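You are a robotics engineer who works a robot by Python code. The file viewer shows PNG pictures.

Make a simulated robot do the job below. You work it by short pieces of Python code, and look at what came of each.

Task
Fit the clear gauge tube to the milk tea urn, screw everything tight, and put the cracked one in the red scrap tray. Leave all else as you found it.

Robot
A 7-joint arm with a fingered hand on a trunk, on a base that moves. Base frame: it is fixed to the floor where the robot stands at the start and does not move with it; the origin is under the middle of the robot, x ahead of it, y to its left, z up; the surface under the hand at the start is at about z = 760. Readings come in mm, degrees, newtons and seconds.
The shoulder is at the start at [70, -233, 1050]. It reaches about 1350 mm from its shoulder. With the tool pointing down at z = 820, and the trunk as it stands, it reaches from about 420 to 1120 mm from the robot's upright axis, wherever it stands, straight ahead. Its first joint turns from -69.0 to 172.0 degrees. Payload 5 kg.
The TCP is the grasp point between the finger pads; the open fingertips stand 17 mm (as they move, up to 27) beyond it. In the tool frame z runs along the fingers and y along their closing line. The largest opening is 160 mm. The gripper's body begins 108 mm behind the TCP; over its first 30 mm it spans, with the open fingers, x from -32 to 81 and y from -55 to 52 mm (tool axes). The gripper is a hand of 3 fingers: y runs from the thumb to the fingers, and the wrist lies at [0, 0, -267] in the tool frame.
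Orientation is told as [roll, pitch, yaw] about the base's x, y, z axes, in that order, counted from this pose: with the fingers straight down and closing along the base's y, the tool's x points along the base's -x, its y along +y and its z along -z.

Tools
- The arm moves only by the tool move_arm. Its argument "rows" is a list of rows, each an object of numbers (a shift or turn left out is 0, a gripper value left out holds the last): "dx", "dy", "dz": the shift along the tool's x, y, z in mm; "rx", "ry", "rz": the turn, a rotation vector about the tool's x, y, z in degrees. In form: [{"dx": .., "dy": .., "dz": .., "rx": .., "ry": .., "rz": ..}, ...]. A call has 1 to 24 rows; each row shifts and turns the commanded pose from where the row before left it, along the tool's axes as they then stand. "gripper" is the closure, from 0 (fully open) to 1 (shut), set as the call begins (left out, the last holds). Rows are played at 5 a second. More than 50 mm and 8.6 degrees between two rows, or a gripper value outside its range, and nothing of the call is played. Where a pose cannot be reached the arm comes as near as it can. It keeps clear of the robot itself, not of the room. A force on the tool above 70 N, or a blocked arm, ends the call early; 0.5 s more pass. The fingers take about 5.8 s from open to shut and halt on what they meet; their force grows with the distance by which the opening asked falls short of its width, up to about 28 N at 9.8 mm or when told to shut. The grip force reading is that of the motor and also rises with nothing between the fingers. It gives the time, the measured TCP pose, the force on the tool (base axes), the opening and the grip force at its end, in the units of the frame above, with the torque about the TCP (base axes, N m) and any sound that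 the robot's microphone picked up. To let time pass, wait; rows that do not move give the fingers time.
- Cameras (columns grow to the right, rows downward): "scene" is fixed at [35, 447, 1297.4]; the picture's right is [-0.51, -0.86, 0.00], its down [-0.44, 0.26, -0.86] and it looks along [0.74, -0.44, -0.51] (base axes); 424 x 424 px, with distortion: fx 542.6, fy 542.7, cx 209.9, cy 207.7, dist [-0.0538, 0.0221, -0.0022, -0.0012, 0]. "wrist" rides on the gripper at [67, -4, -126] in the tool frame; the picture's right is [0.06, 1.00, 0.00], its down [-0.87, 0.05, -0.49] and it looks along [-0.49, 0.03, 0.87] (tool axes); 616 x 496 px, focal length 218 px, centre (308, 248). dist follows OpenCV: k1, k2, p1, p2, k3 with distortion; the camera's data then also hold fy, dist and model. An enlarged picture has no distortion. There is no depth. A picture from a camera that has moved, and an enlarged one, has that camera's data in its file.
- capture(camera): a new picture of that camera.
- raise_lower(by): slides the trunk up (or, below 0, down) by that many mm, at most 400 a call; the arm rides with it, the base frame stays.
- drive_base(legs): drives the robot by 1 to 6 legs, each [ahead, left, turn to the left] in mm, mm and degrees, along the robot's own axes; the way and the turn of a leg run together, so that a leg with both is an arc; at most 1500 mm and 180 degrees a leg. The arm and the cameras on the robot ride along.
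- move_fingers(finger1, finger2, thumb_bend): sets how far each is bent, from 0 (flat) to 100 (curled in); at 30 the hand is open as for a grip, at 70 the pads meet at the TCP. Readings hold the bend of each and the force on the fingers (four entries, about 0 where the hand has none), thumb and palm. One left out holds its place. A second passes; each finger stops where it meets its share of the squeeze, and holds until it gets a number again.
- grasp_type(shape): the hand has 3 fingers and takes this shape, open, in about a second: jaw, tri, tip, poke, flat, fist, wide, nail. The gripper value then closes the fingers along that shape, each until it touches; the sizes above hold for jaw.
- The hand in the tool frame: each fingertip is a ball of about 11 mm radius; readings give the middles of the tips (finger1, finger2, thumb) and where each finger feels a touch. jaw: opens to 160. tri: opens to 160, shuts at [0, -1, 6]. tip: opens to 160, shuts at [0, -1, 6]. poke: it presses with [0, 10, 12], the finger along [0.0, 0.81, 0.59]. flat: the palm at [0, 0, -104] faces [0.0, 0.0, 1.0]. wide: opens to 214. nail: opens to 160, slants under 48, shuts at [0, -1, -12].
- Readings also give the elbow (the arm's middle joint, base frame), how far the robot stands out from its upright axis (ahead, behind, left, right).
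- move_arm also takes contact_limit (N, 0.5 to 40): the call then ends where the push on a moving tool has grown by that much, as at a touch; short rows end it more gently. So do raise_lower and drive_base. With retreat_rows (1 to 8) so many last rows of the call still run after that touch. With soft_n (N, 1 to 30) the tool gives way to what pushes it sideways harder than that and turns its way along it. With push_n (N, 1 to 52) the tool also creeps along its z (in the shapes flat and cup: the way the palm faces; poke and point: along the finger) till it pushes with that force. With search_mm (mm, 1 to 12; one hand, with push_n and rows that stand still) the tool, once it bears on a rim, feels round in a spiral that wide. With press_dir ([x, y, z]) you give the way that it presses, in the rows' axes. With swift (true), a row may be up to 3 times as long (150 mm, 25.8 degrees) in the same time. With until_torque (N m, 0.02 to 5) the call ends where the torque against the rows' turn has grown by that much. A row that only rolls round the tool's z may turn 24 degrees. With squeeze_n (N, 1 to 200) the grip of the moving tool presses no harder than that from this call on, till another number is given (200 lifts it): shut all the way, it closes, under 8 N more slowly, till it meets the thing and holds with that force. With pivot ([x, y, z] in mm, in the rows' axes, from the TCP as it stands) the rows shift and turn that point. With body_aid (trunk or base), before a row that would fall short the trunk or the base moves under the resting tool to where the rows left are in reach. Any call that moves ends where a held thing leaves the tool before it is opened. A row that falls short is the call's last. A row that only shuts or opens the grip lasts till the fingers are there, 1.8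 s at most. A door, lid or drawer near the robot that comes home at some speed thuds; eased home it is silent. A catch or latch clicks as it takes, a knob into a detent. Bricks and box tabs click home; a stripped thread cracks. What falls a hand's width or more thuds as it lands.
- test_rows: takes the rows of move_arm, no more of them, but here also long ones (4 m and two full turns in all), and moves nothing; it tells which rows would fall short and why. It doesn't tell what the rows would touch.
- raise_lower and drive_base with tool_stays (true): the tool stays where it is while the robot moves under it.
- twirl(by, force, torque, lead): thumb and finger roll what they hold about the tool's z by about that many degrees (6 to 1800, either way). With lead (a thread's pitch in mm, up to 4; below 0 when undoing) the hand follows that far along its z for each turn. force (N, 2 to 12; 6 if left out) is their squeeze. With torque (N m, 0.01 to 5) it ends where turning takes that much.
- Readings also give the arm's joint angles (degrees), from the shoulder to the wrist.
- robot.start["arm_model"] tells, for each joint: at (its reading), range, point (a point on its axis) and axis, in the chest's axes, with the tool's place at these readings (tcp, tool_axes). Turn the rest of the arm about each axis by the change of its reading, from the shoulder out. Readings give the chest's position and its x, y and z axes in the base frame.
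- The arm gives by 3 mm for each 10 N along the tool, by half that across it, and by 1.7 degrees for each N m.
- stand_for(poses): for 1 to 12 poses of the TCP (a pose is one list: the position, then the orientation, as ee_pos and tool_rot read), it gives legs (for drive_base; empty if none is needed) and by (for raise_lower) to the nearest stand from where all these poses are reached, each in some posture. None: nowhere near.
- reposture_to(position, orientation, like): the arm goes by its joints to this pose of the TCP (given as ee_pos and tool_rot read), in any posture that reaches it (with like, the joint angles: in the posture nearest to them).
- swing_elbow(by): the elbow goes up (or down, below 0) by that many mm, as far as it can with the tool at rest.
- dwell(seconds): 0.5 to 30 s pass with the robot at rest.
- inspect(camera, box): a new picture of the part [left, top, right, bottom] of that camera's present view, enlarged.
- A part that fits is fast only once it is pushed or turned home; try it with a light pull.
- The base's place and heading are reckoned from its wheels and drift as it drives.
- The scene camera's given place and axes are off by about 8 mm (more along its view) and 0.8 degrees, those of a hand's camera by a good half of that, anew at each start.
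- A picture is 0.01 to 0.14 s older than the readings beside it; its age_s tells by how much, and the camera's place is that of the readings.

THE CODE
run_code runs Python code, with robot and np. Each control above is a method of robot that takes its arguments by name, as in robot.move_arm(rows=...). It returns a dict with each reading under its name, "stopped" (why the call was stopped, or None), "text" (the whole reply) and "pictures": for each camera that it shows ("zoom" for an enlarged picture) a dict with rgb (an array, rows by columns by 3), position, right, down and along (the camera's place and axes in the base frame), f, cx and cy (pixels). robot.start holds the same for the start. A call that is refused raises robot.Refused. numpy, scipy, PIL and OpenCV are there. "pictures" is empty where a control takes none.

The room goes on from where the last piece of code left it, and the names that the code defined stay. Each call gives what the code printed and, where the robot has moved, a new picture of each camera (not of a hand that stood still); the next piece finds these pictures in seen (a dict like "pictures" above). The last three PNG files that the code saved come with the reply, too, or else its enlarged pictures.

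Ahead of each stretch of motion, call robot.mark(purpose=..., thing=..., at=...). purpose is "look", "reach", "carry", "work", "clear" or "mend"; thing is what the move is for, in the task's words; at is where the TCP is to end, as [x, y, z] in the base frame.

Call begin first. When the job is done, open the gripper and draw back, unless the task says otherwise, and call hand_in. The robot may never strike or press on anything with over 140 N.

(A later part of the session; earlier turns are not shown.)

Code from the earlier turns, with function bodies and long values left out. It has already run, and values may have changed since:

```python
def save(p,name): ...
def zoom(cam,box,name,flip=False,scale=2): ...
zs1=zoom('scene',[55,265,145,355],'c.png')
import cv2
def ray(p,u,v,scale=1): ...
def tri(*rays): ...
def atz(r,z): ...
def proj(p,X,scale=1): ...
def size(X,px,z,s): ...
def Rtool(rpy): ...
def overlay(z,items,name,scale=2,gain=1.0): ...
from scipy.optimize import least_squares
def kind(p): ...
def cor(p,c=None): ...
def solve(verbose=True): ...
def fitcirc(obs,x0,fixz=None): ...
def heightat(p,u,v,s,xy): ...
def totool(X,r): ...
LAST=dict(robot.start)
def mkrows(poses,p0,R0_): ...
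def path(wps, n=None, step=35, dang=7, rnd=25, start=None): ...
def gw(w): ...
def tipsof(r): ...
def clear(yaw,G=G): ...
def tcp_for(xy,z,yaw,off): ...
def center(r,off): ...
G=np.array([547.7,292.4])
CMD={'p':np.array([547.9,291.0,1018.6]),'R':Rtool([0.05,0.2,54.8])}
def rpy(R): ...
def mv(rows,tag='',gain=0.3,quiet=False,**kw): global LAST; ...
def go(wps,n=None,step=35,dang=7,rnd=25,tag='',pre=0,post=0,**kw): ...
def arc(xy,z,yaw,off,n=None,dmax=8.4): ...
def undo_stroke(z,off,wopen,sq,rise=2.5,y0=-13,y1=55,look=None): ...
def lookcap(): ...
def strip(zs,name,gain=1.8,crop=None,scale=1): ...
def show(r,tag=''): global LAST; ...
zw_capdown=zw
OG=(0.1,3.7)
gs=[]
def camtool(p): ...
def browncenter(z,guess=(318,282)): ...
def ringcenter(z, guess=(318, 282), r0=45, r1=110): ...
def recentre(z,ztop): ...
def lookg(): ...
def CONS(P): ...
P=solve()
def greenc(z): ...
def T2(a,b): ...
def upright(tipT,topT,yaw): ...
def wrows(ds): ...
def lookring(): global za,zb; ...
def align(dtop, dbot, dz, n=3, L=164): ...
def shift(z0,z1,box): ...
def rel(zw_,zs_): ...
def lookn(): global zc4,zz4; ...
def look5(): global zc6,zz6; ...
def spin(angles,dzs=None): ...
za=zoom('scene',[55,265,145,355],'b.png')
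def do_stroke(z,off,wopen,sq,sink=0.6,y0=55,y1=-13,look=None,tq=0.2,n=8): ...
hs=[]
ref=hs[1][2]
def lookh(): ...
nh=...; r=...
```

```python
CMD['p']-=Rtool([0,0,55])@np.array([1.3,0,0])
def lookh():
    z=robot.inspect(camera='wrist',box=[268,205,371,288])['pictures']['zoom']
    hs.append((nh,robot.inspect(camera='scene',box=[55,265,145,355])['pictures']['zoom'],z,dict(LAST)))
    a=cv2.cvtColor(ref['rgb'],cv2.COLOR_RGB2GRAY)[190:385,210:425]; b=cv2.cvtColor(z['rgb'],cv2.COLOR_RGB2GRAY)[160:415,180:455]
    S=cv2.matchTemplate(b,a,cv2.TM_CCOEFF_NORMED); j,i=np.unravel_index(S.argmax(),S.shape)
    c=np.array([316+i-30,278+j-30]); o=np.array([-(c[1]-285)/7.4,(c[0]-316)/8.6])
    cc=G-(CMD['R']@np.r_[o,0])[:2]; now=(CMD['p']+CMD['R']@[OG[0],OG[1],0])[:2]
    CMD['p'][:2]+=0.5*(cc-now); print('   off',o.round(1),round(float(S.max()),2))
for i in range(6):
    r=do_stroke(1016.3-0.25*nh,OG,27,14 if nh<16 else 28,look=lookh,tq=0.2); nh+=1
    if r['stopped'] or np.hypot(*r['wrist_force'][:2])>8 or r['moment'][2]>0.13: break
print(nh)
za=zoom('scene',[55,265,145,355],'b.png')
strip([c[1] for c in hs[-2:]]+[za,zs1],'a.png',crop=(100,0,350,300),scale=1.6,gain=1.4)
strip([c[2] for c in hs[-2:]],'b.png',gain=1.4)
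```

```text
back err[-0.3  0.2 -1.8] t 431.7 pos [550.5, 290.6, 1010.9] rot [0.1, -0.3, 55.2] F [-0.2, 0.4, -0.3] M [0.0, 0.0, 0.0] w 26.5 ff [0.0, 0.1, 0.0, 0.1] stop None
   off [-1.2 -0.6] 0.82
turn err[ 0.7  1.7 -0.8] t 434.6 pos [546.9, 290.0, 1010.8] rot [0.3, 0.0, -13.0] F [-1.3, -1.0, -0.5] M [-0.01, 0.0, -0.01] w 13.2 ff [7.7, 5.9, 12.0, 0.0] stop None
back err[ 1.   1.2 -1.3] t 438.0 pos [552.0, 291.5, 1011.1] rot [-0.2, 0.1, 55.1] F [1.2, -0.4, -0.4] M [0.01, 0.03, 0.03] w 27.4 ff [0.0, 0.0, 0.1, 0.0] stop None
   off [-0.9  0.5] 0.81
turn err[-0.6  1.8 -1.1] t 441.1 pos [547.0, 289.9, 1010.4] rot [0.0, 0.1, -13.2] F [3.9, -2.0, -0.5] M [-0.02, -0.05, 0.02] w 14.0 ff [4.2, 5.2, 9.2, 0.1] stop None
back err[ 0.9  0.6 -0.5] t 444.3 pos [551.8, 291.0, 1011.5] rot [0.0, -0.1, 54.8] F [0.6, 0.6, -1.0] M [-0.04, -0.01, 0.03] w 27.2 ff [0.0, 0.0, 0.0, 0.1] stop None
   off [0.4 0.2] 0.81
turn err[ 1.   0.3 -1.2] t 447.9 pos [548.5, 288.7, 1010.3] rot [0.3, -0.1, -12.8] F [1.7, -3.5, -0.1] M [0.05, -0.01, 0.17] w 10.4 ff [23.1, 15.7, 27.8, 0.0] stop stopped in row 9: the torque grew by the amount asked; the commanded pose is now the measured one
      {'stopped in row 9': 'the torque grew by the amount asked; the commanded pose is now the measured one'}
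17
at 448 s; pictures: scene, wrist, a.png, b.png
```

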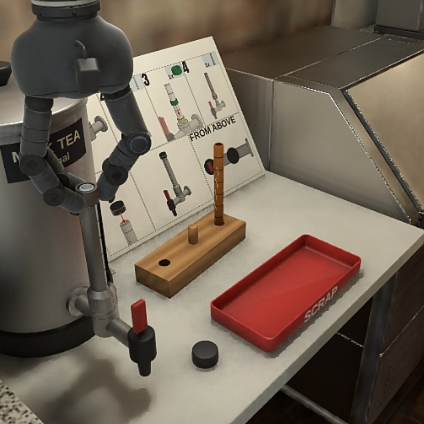

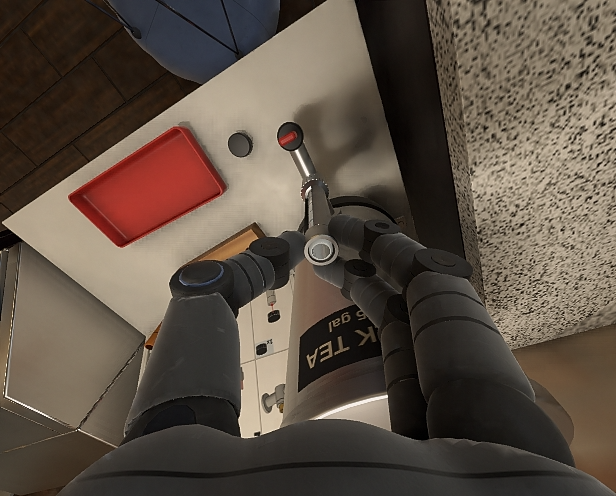

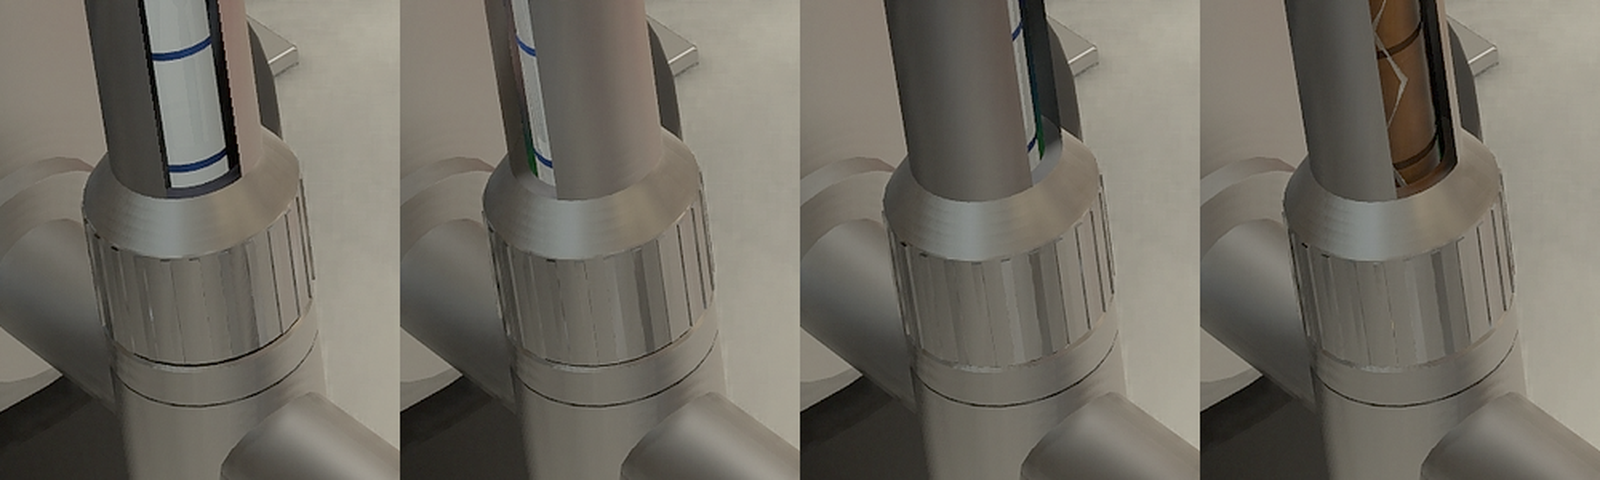

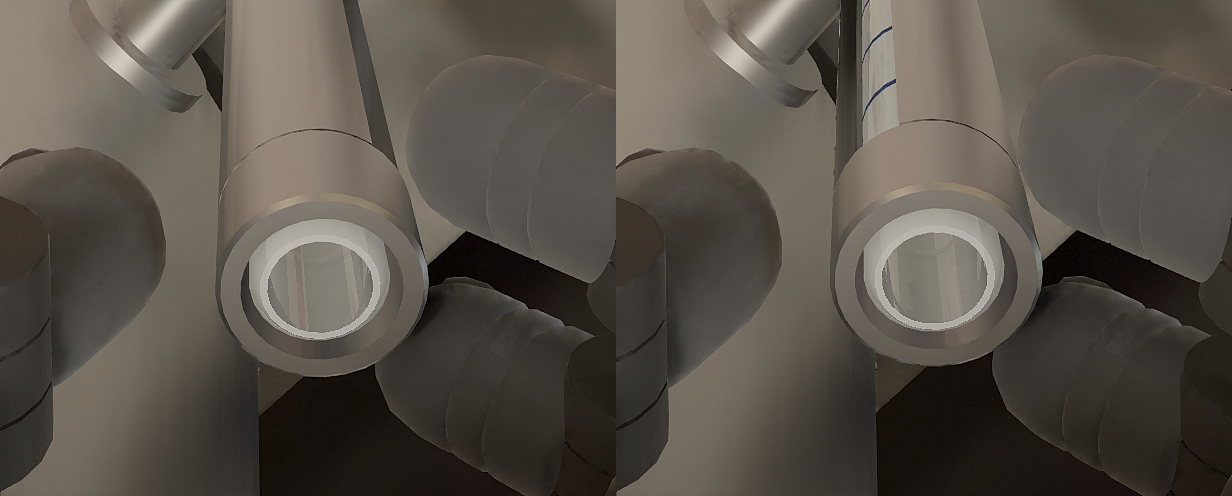

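```python
r=mv([{}]+arc(G,1011.5,55,OG),'back',gripper=gw(27),gain=0.25); lookh()
r=mv([{},{}]+[{'rz':3}]*14,'tight',gripper=1,squeeze_n=28,pivot=[OG[0],OG[1],0],gain=0,until_torque=0.4)
za=zoom('scene',[55,265,145,355],'b.png')
strip([hs[-1][1],za,zs1],'a.png',crop=(100,0,350,300),scale=2,gain=1.4)
```

```text
back err[ 0.4 -0.4 -0.6] t 451.7 pos [551.1, 289.9, 1010.7] rot [-0.1, 0.3, 54.8] F [-0.5, -0.7, -0.7] M [0.03, -0.04, -0.03] w 27.9 ff [0.0, 0.0, 0.1, 0.1] stop None
   off [-1.6  1. ] 0.8
tight err[ 1.1  0.3 -1.5] t 458.1 pos [548.2, 287.7, 1009.7] rot [-0.1, -0.2, 13.6] F [-10.0, -2.7, -0.4] M [-0.01, 0.08, 0.41] w 13.3 ff [31.3, 16.8, 25.6, 0.1] stop None
at 458 s; pictures: scene, wrist, b.png, a.png
```

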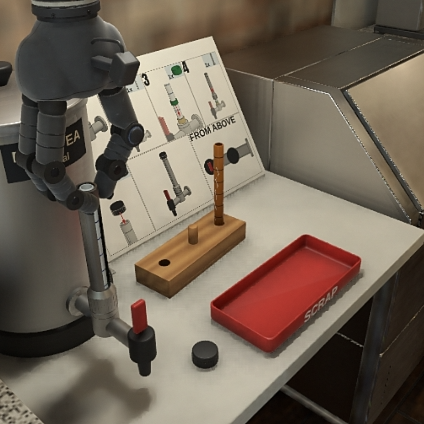

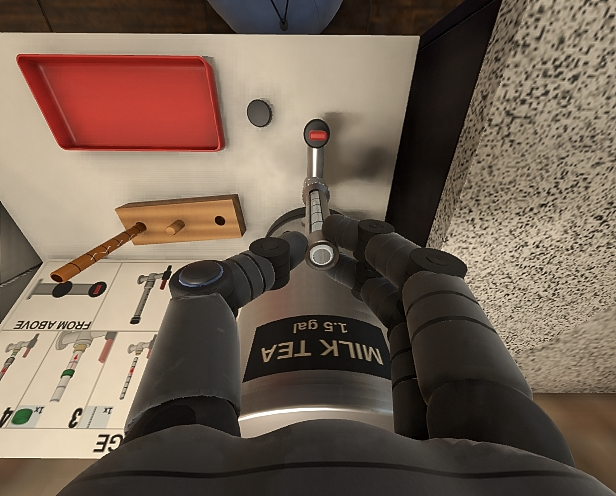

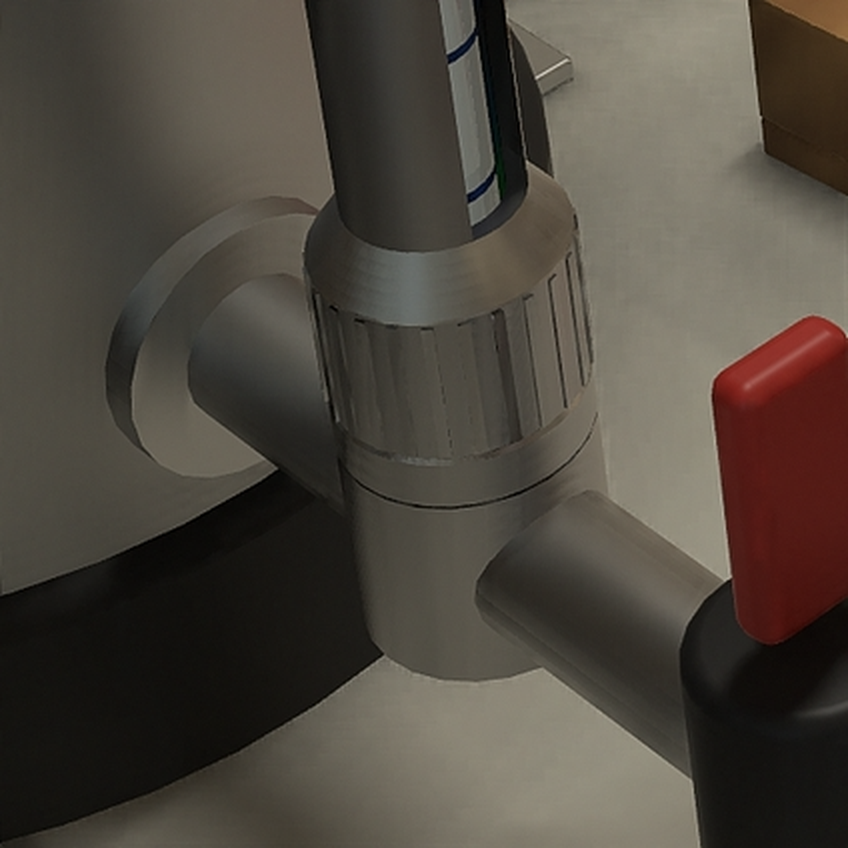

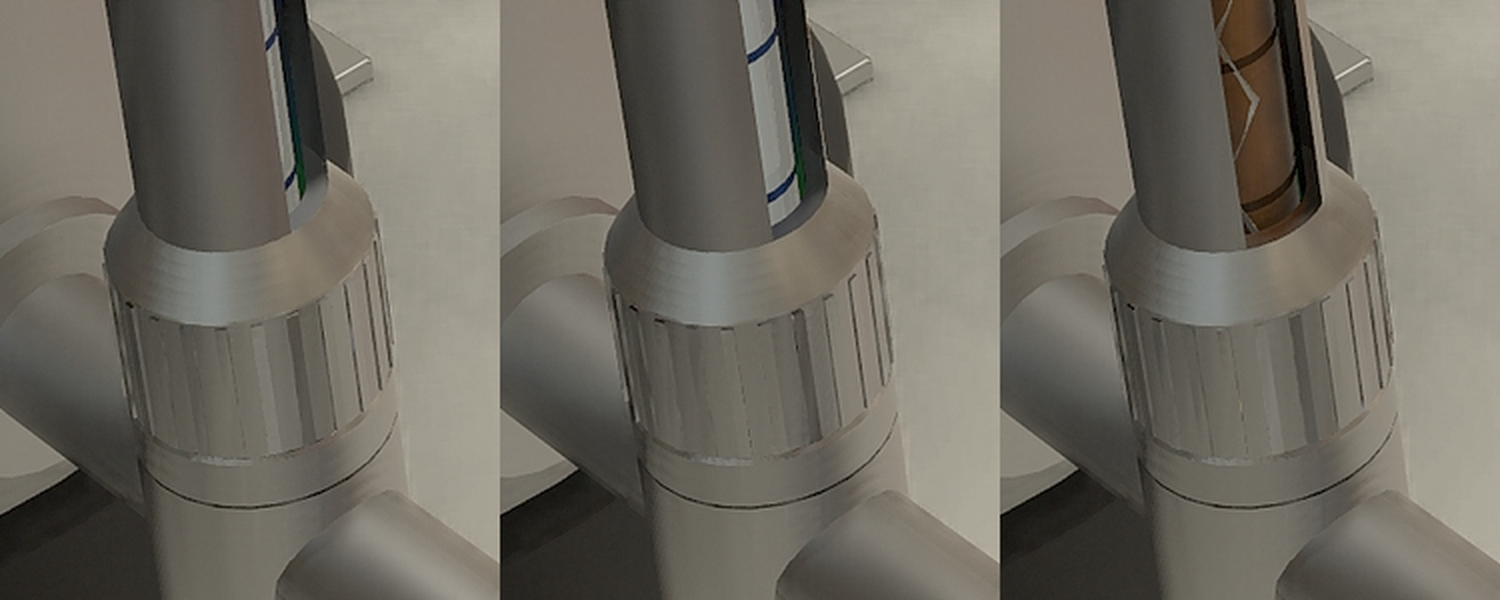

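```python
zprev=za
r=mv([{'rz':3,'dx':0.1}]*7+[{},{}],'tight',pivot=[OG[0],OG[1],0],gain=0,until_torque=0.18)
za=zoom('scene',[55,265,145,355],'b.png')
strip([zprev,za,zs1],'b.png',crop=(100,0,350,300),scale=2,gain=1.4)
```

```text
tight err[-0.8  1.2 -0.2] t 459.9 pos [543.8, 288.6, 1011.1] rot [-0.1, 0.3, -7.2] F [-13.57, -1.71, -0.19] M [0.01, -0.07, 0.38] w 12.0 ff [24.8, 19.4, 24.3, 0.0] stop None
at 460 s; pictures: scene, wrist, b.png
```

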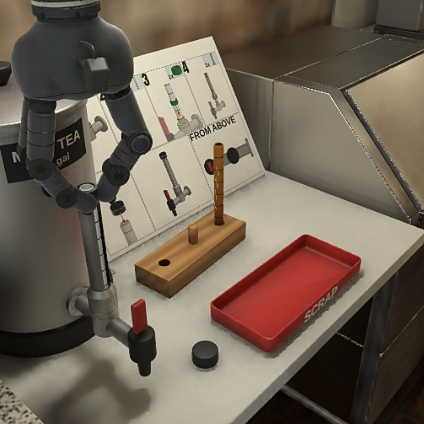

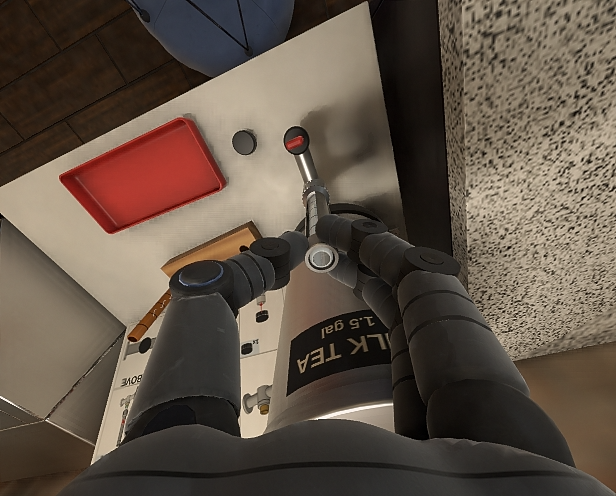

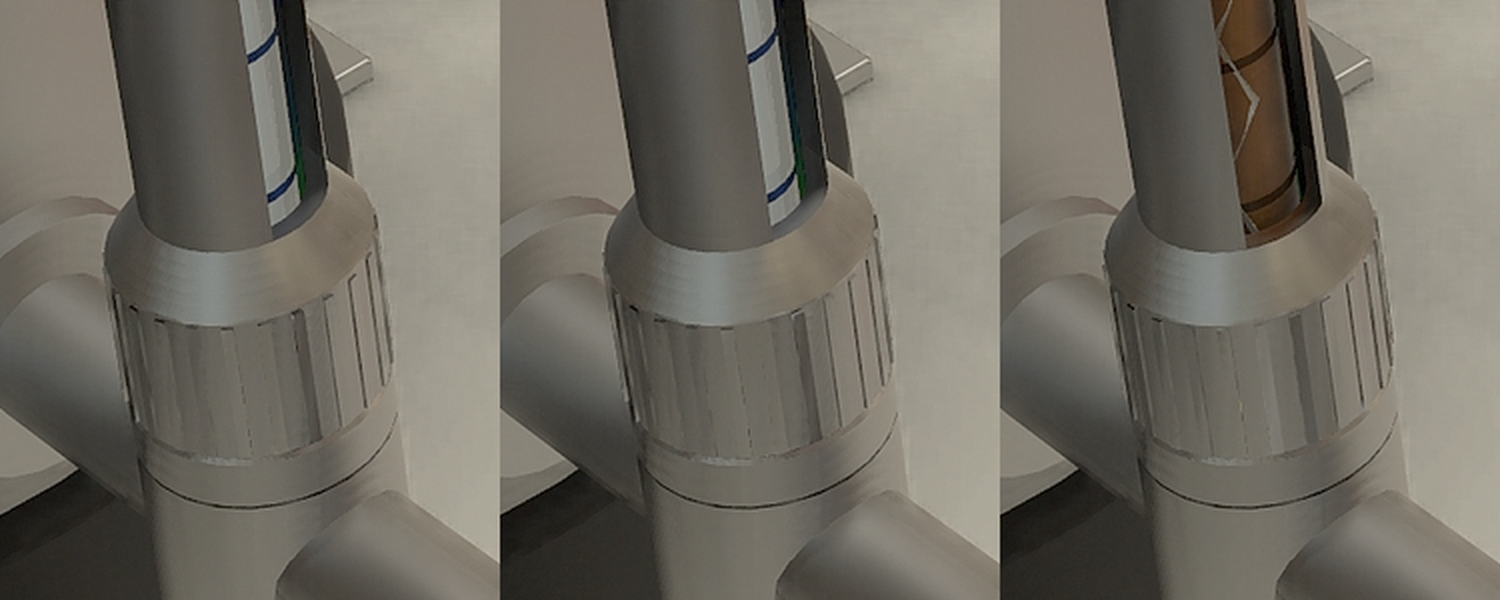

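```python
zs_guardtight=za
oc=atz(ray(camtool(zw_capdown),443,377,1.5),1.8); print(oc)
Cc=np.array([484.6,188.0,0])+Rtool([0,0,55.2])@[oc[0]-0.4,oc[1]-2.6,0]; print(Cc)
robot.mark(purpose='clear',thing='gauge guard',at=[547,289,1050])
r=mv([{}],gripper=gw(30))
robot.mark(purpose='reach',thing='gauge cap',at=[float(Cc[0]),float(Cc[1]),779])
p=CMD['p']
r=go([(np.r_[p[:2],1056],[0,0,-3]),(np.r_[Cc[:2],1048],[0,0,26]),(np.r_[Cc[:2],910],[0,0,55]),(np.r_[Cc[:2],803],[0,0,55])],rnd=24,gain=0.5,gripper=gw(40))
zb=zoom('wrist',[260,180,380,277],'b.png'); overlay(zb,[],'b.png',gain=1.8,scale=1.5)
za=zoom('scene',[50,160,130,240],'a.png')
```

```text
[0.2 1.9 1.8]
[485.28894716 187.76473034   0.        ]
 err[-3.1 -0.3 -0.5] t 462.1 pos [543.4, 287.3, 1010.8] rot [0.1, 0.4, -6.9] F [-0.4, -0.4, -0.24] M [-0.05, 0.04, -0.02] w 30.0 ff [0.1, 0.0, 0.1, 0.0] stop None
 err[1.1 1.5 1.4] t 466.0 pos [486.4, 189.2, 804.6] rot [-0.1, 0.0, 54.6] F [0.1, -0.2, 0.8] M [0.02, 0.01, -0.02] w 39.6 ff [0.0, 0.0, 0.0, 0.0] stop None
at 466 s; pictures: scene, wrist, b.png, a.png
```

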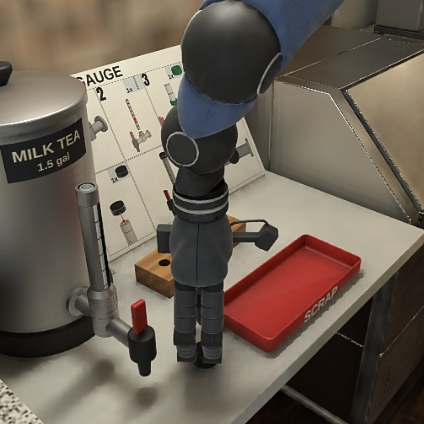

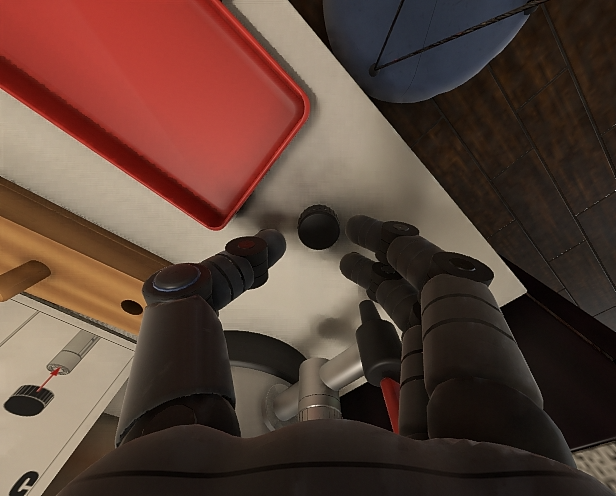

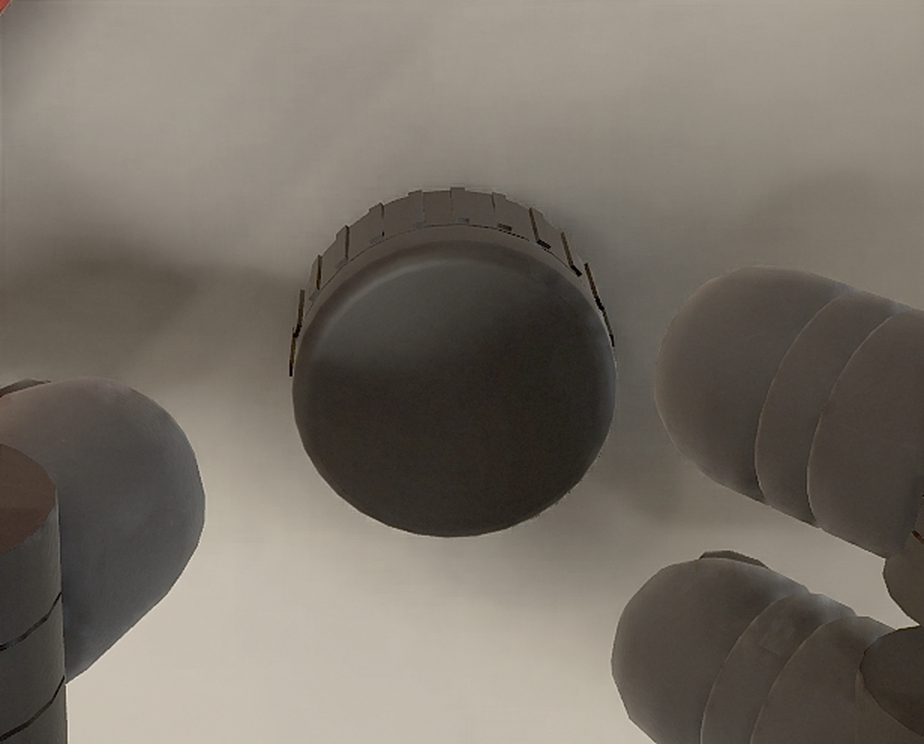

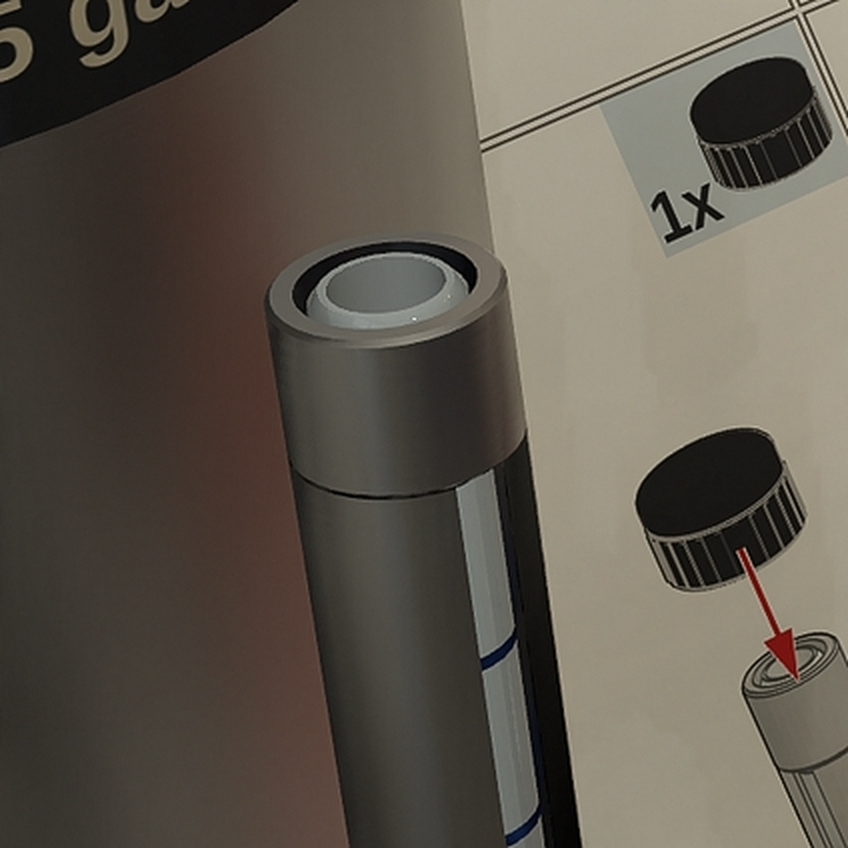

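```python
zs_guardtop2=za
o=atz(ray(camtool(zb),454,392,1.5),CMD['p'][2]-777.2); print(o)
d=o[:2]-np.array([0.2,2.5]); print(d); assert np.linalg.norm(d)<5
r=mv([{'dx':d[0]*.6,'dy':d[1]*.6,'dz':4},{'dx':d[0]*.4,'dy':d[1]*.4,'dz':5},{'dz':5},{'dz':4},{'dz':3}]+[{'dz':1.3}]*6,contact_limit=2.5)
r=mv([{},{}],gripper=1,squeeze_n=10); print(r.get('touch'),r['fingertips'],r['grip_force'])
zb=zoom('wrist',[260,200,380,297],'b.png'); overlay(zb,[],'b.png',gain=1.8,scale=1.5)
```

```text
[ 2.8  3.6 26.5]
[2.6 1.1]
 err[ 0.4 -1.2  3.8] t 468.3 pos [483.9, 185.8, 778.8] rot [-0.1, 0.0, 54.6] F [0.3, 0.2, 0.5] M [-0.02, 0.05, -0.01] w 40.1 ff [0.0, 0.0, 0.0, 0.0] stop stopped in row 9: the force on the tool changed by as much as was asked; the commanded pose now lies on the row's line, as far along as the tool got
      {'stopped in row 9': "the force on the tool changed by as much as was asked; the commanded pose now lies on the row's line, as far along as the tool got"}
 err[0.  0.  0.1] t 470.0 pos [483.9, 185.8, 778.9] rot [-0.1, 0.0, 54.6] F [0.01, 0.08, 0.37] M [-0.01, 0.02, 0.03] w 25.1 ff [3.1, 3.7, 6.7, 0.1] stop None
[[9.4, 15.1, 5.0], [-9.7, 17.8, 7.5], [-0.5, -13.7, 5.1]] [[15.6, 22.1, 6.1], [-15.4, 24.3, 7.2], [0.3, -24.4, 6.0]] 8.4
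at 470 s; pictures: scene, wrist, b.png
```

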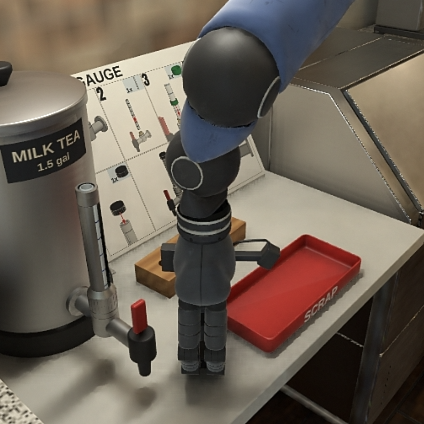

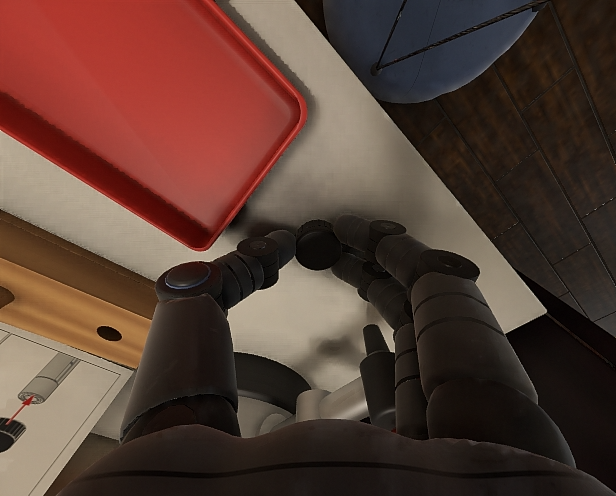

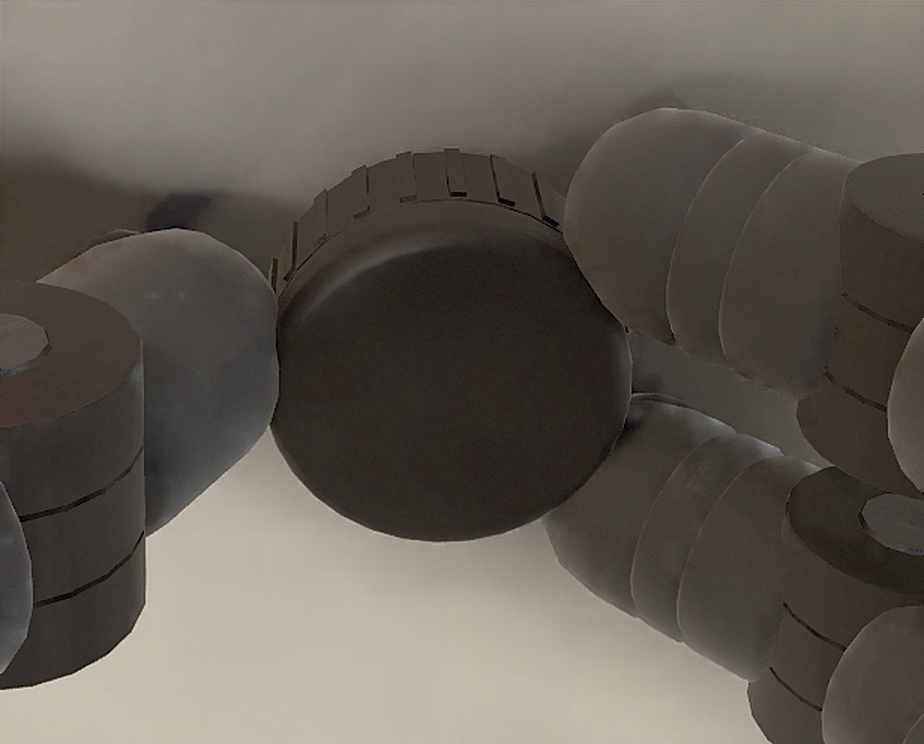

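```python
zw_capheld=zb
capT=atz(ray(camtool(zb),448,383,1.5),1.8); print(capT)
TC=tcp_for(G,1040,10,(capT[0]-0.6,capT[1]-0.2))
robot.mark(purpose='carry',thing='gauge cap',at=[float(TC[0]),float(TC[1]),1027])
r=mv([{'dz':-3},{'dz':-6},{'dz':-8}])
z1=robot.inspect(camera='wrist',box=[260,200,380,297])['pictures']['zoom']
s=shift(zw_capheld,z1,(215,90,370,160)); print(s)
if not r['stopped'] and np.abs(s).max()<5 and min(r['finger forces'][i] for i in(0,1,4))>1.5:
    p=CMD['p']
    r=go([(p+[0,0,110],[0,0,55]),(p+[0,0,266],[0,0,28]),(np.r_[TC[:2],1060],[0,0,10]),(TC,[0,0,10])],rnd=30,step=26,gain=0.4)
za=zoom('scene',[50,160,130,240],'a.png'); overlay(cor(za),[('circ',np.r_[P['gtop'][:2],1038.2],17),('circ',np.r_[P['gtop'][:2],1020.5],17.3),('circ',P['gtop'],12,(255,0,0))],'a.png',gain=1.8,scale=2.5)
zb=zoom('wrist',[260,165,380,262+0],'b.png'); overlay(zb,[],'b.png',gain=1.6,scale=2)
zc=zoom('wrist',[260,200,380,297],'c.png'); overlay(zc,[],'c.png',gain=1.6,scale=1.5)
```

```text
[-0.4  2.4  1.8]
 err[ 1.2  2.2 -1. ] t 471.2 pos [485.0, 188.0, 794.5] rot [-0.1, 0.0, 54.6] F [-0.5, 0.3, -0.5] M [0.01, -0.01, 0.01] w 24.3 ff [3.3, 3.9, 7.4, 0.0] stop None
[ 0.1750204  -0.20078552]
 err[-0.2  1.5  0.5] t 476.0 pos [546.9, 291.5, 1040.6] rot [0.1, 0.1, 10.2] F [0.1, -0.2, 0.4] M [-0.01, -0.01, 0.01] w 24.7 ff [3.8, 4.9, 8.7, 0.1] stop None
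at 476 s; pictures: scene, wrist, a.png, b.png, c.png
```

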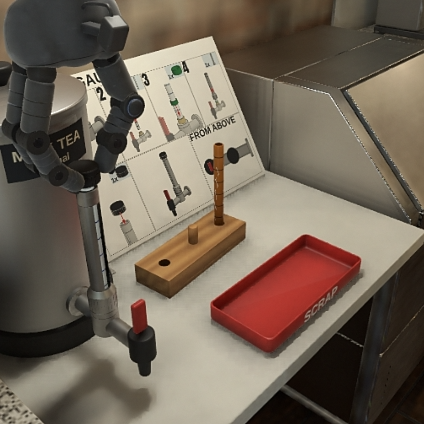

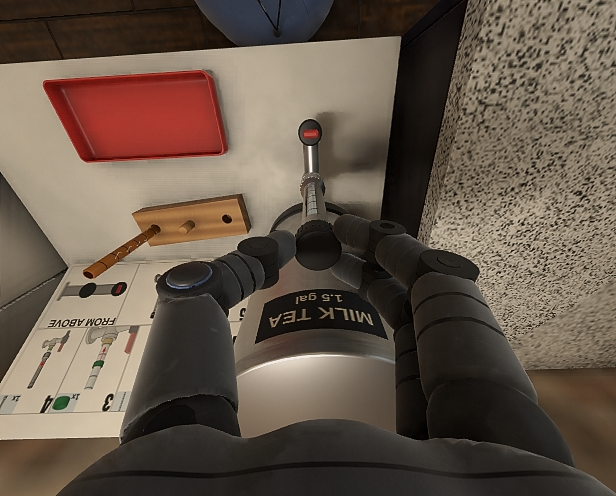

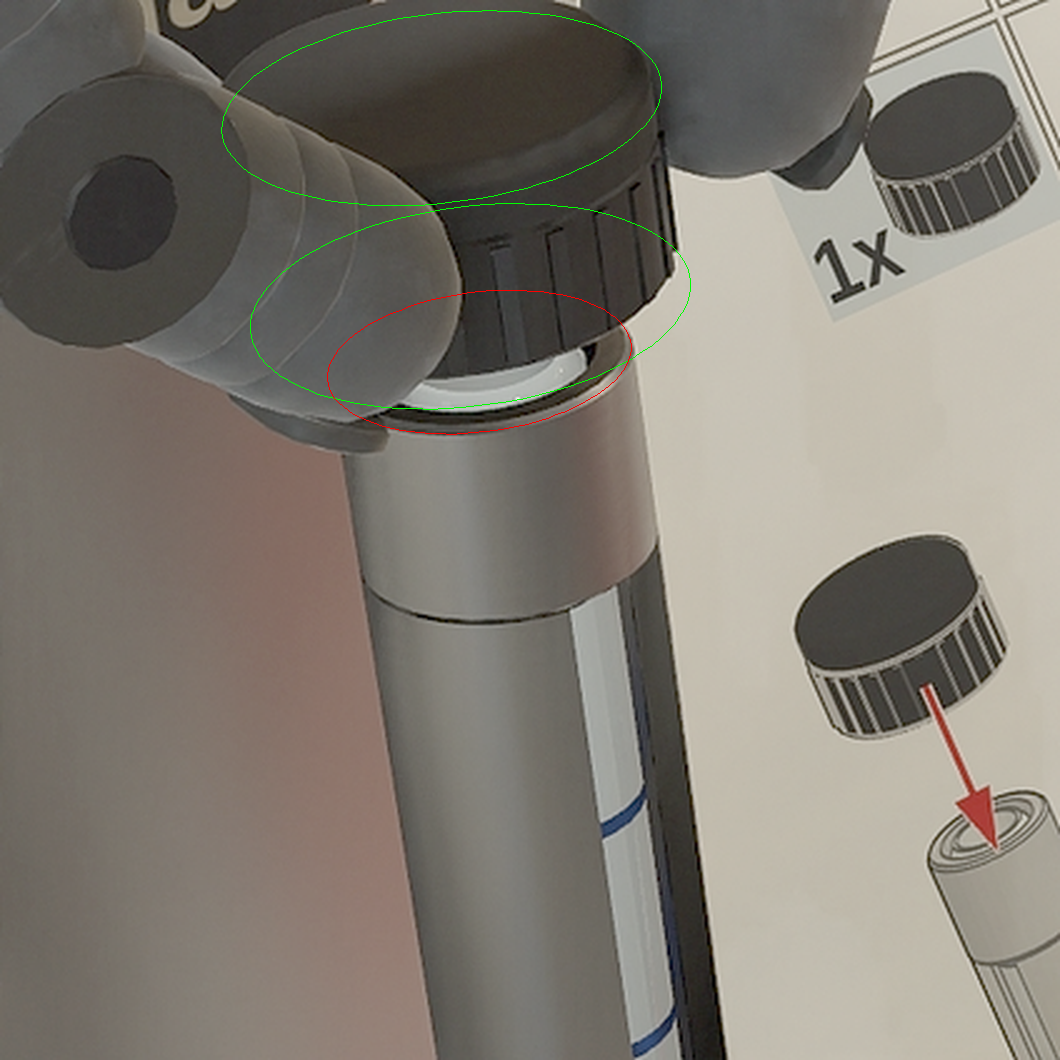

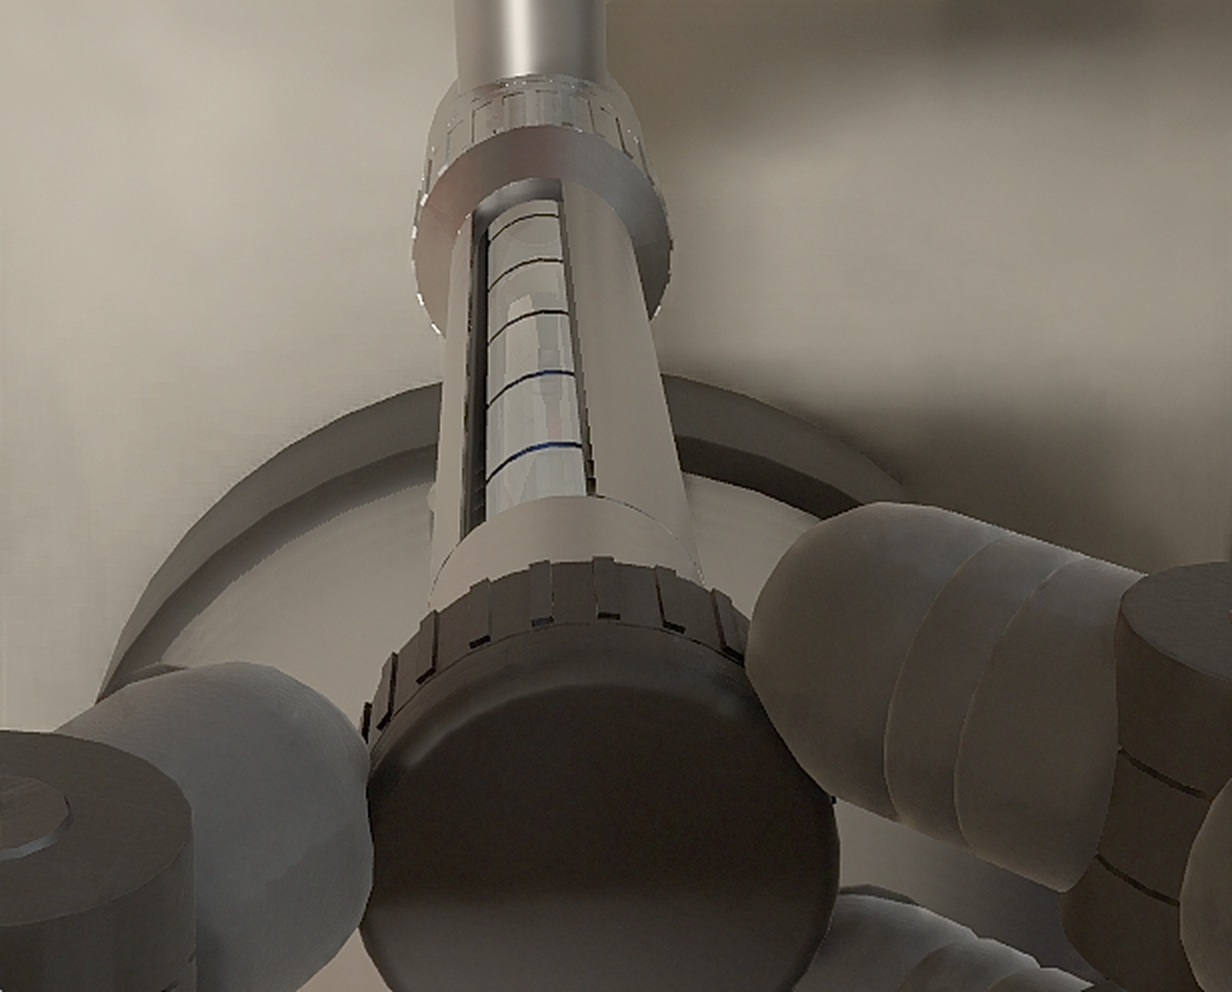

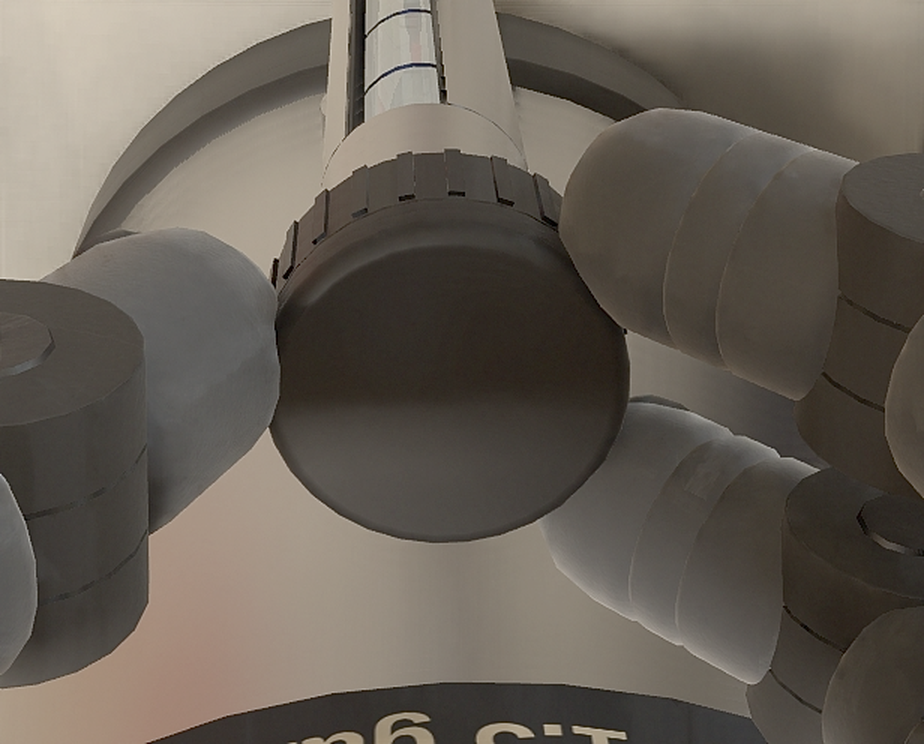

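```python
def fitT(z,pts,s,zt,r_):
    X=np.array([(lambda o,d:o+d*(zt-o[2])/d[2])(*ray(camtool(z),u,v,s)) for u,v in pts])[:,:2]
    q=least_squares(lambda c:np.linalg.norm(X-c,axis=1)-r_,[0,2.]); return q.x.round(2),q.fun.round(2)
band=[(440,570),(470,532),(520,503),(565,496),(600,499),(650,520),(690,558)]
for zt in(43,44,45): print('band',zt,fitT(zb,band,2,zt,12))
print('nut',atz(ray(camtool(zb),543,253,2),167.5))
print('cap bottom',fitT(zb,[(455,600),(510,570),(575,560),(640,564),(695,584),(405,650)],2,19.5,17))
print('cap top',fitT(zc,[(272,430),(320,498),(380,532),(445,542),(520,528),(590,478),(622,425),(630,375)],1.5,2.6,16.8))
# scene: lower rim of the cap
rim=[(440,379),(500,371),(560,354),(610,330),(655,296),(670,275)]
def f(x):
    return [np.hypot(*((lambda o,d:o+d*(x[2]-o[2])/d[2])(*ray(cor(za),u,v,2.5))[:2]-x[:2]))-17 for u,v in rim]
for z_ in(1021,1022,1023):
    q=least_squares(lambda c:f([*c,z_]),[547,292.]); print(z_,q.x.round(2),q.fun.round(2))
print('neck',atz(ray(cor(za),386,288,2),1015.3))
```

```text
band 43 (array([-0.69,  1.25]), array([ 0.01,  0.02,  0.04, -0.04, -0.02, -0.05,  0.08]))
band 44 (array([-1.04,  1.3 ]), array([ 0.04,  0.02,  0.03, -0.05, -0.03, -0.05,  0.11]))
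band 45 (array([-1.4 ,  1.34]), array([ 0.07,  0.03,  0.02, -0.06, -0.05, -0.05,  0.14]))
nut [ -0.6   0.7 167.5]
cap bottom (array([-1.8 ,  2.39]), array([ 0.01,  0.22, -0.01,  0.01, -0.13, -0.17]))
cap top (array([-1.92,  2.5 ]), array([ 0.03, -0.06,  0.04,  0.03,  0.06, -0.12, -0.01,  0.08]))
1021 [551.63 291.96] [ 0.11  0.08 -0.06 -0.24 -0.01  0.21]
1022 [549.83 292.52] [ 0.1   0.08 -0.05 -0.24 -0.01  0.2 ]
1023 [548.03 293.09] [ 0.09  0.08 -0.05 -0.23 -0.01  0.19]
neck [ 547.5  292.  1015.3]
at 476 s; pictures: none, as the robot has not moved
```

```python
z0=CMD['p'][2]
r=mv(wrows([[-0.3,-1.1,-2],[0,0,-2],[0,0,-2]]+[[0,0,-1.2]]*11),contact_limit=3)
print('sank',z0-CMD['p'][2])
za=zoom('scene',[50,160,130,240],'a.png'); overlay(cor(za),[],'a.png',gain=1.8,scale=2.5)
zb=zoom('wrist',[260,165,380,262+0],'b.png'); overlay(zb,[],'b.png',gain=1.6,scale=2)
```

```text
err[0.3 1.5 5.7] t 479.1 pos [547.0, 290.9, 1027.0] rot [0.1, 0.1, 10.2] F [-0.2, -0.8, 1.1] M [-0.03, 0.01, 0.0] w 24.9 ff [4.4, 5.1, 9.3, 0.0] stop stopped in row 13: the force on the tool changed by as much as was asked; the commanded pose now lies on the row's line, as far along as the tool got
      {'stopped in row 13': "the force on the tool changed by as much as was asked; the commanded pose now lies on the row's line, as far along as the tool got"}
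sank 13.5222144195277
at 479 s; pictures: scene, wrist, a.png, b.png
```

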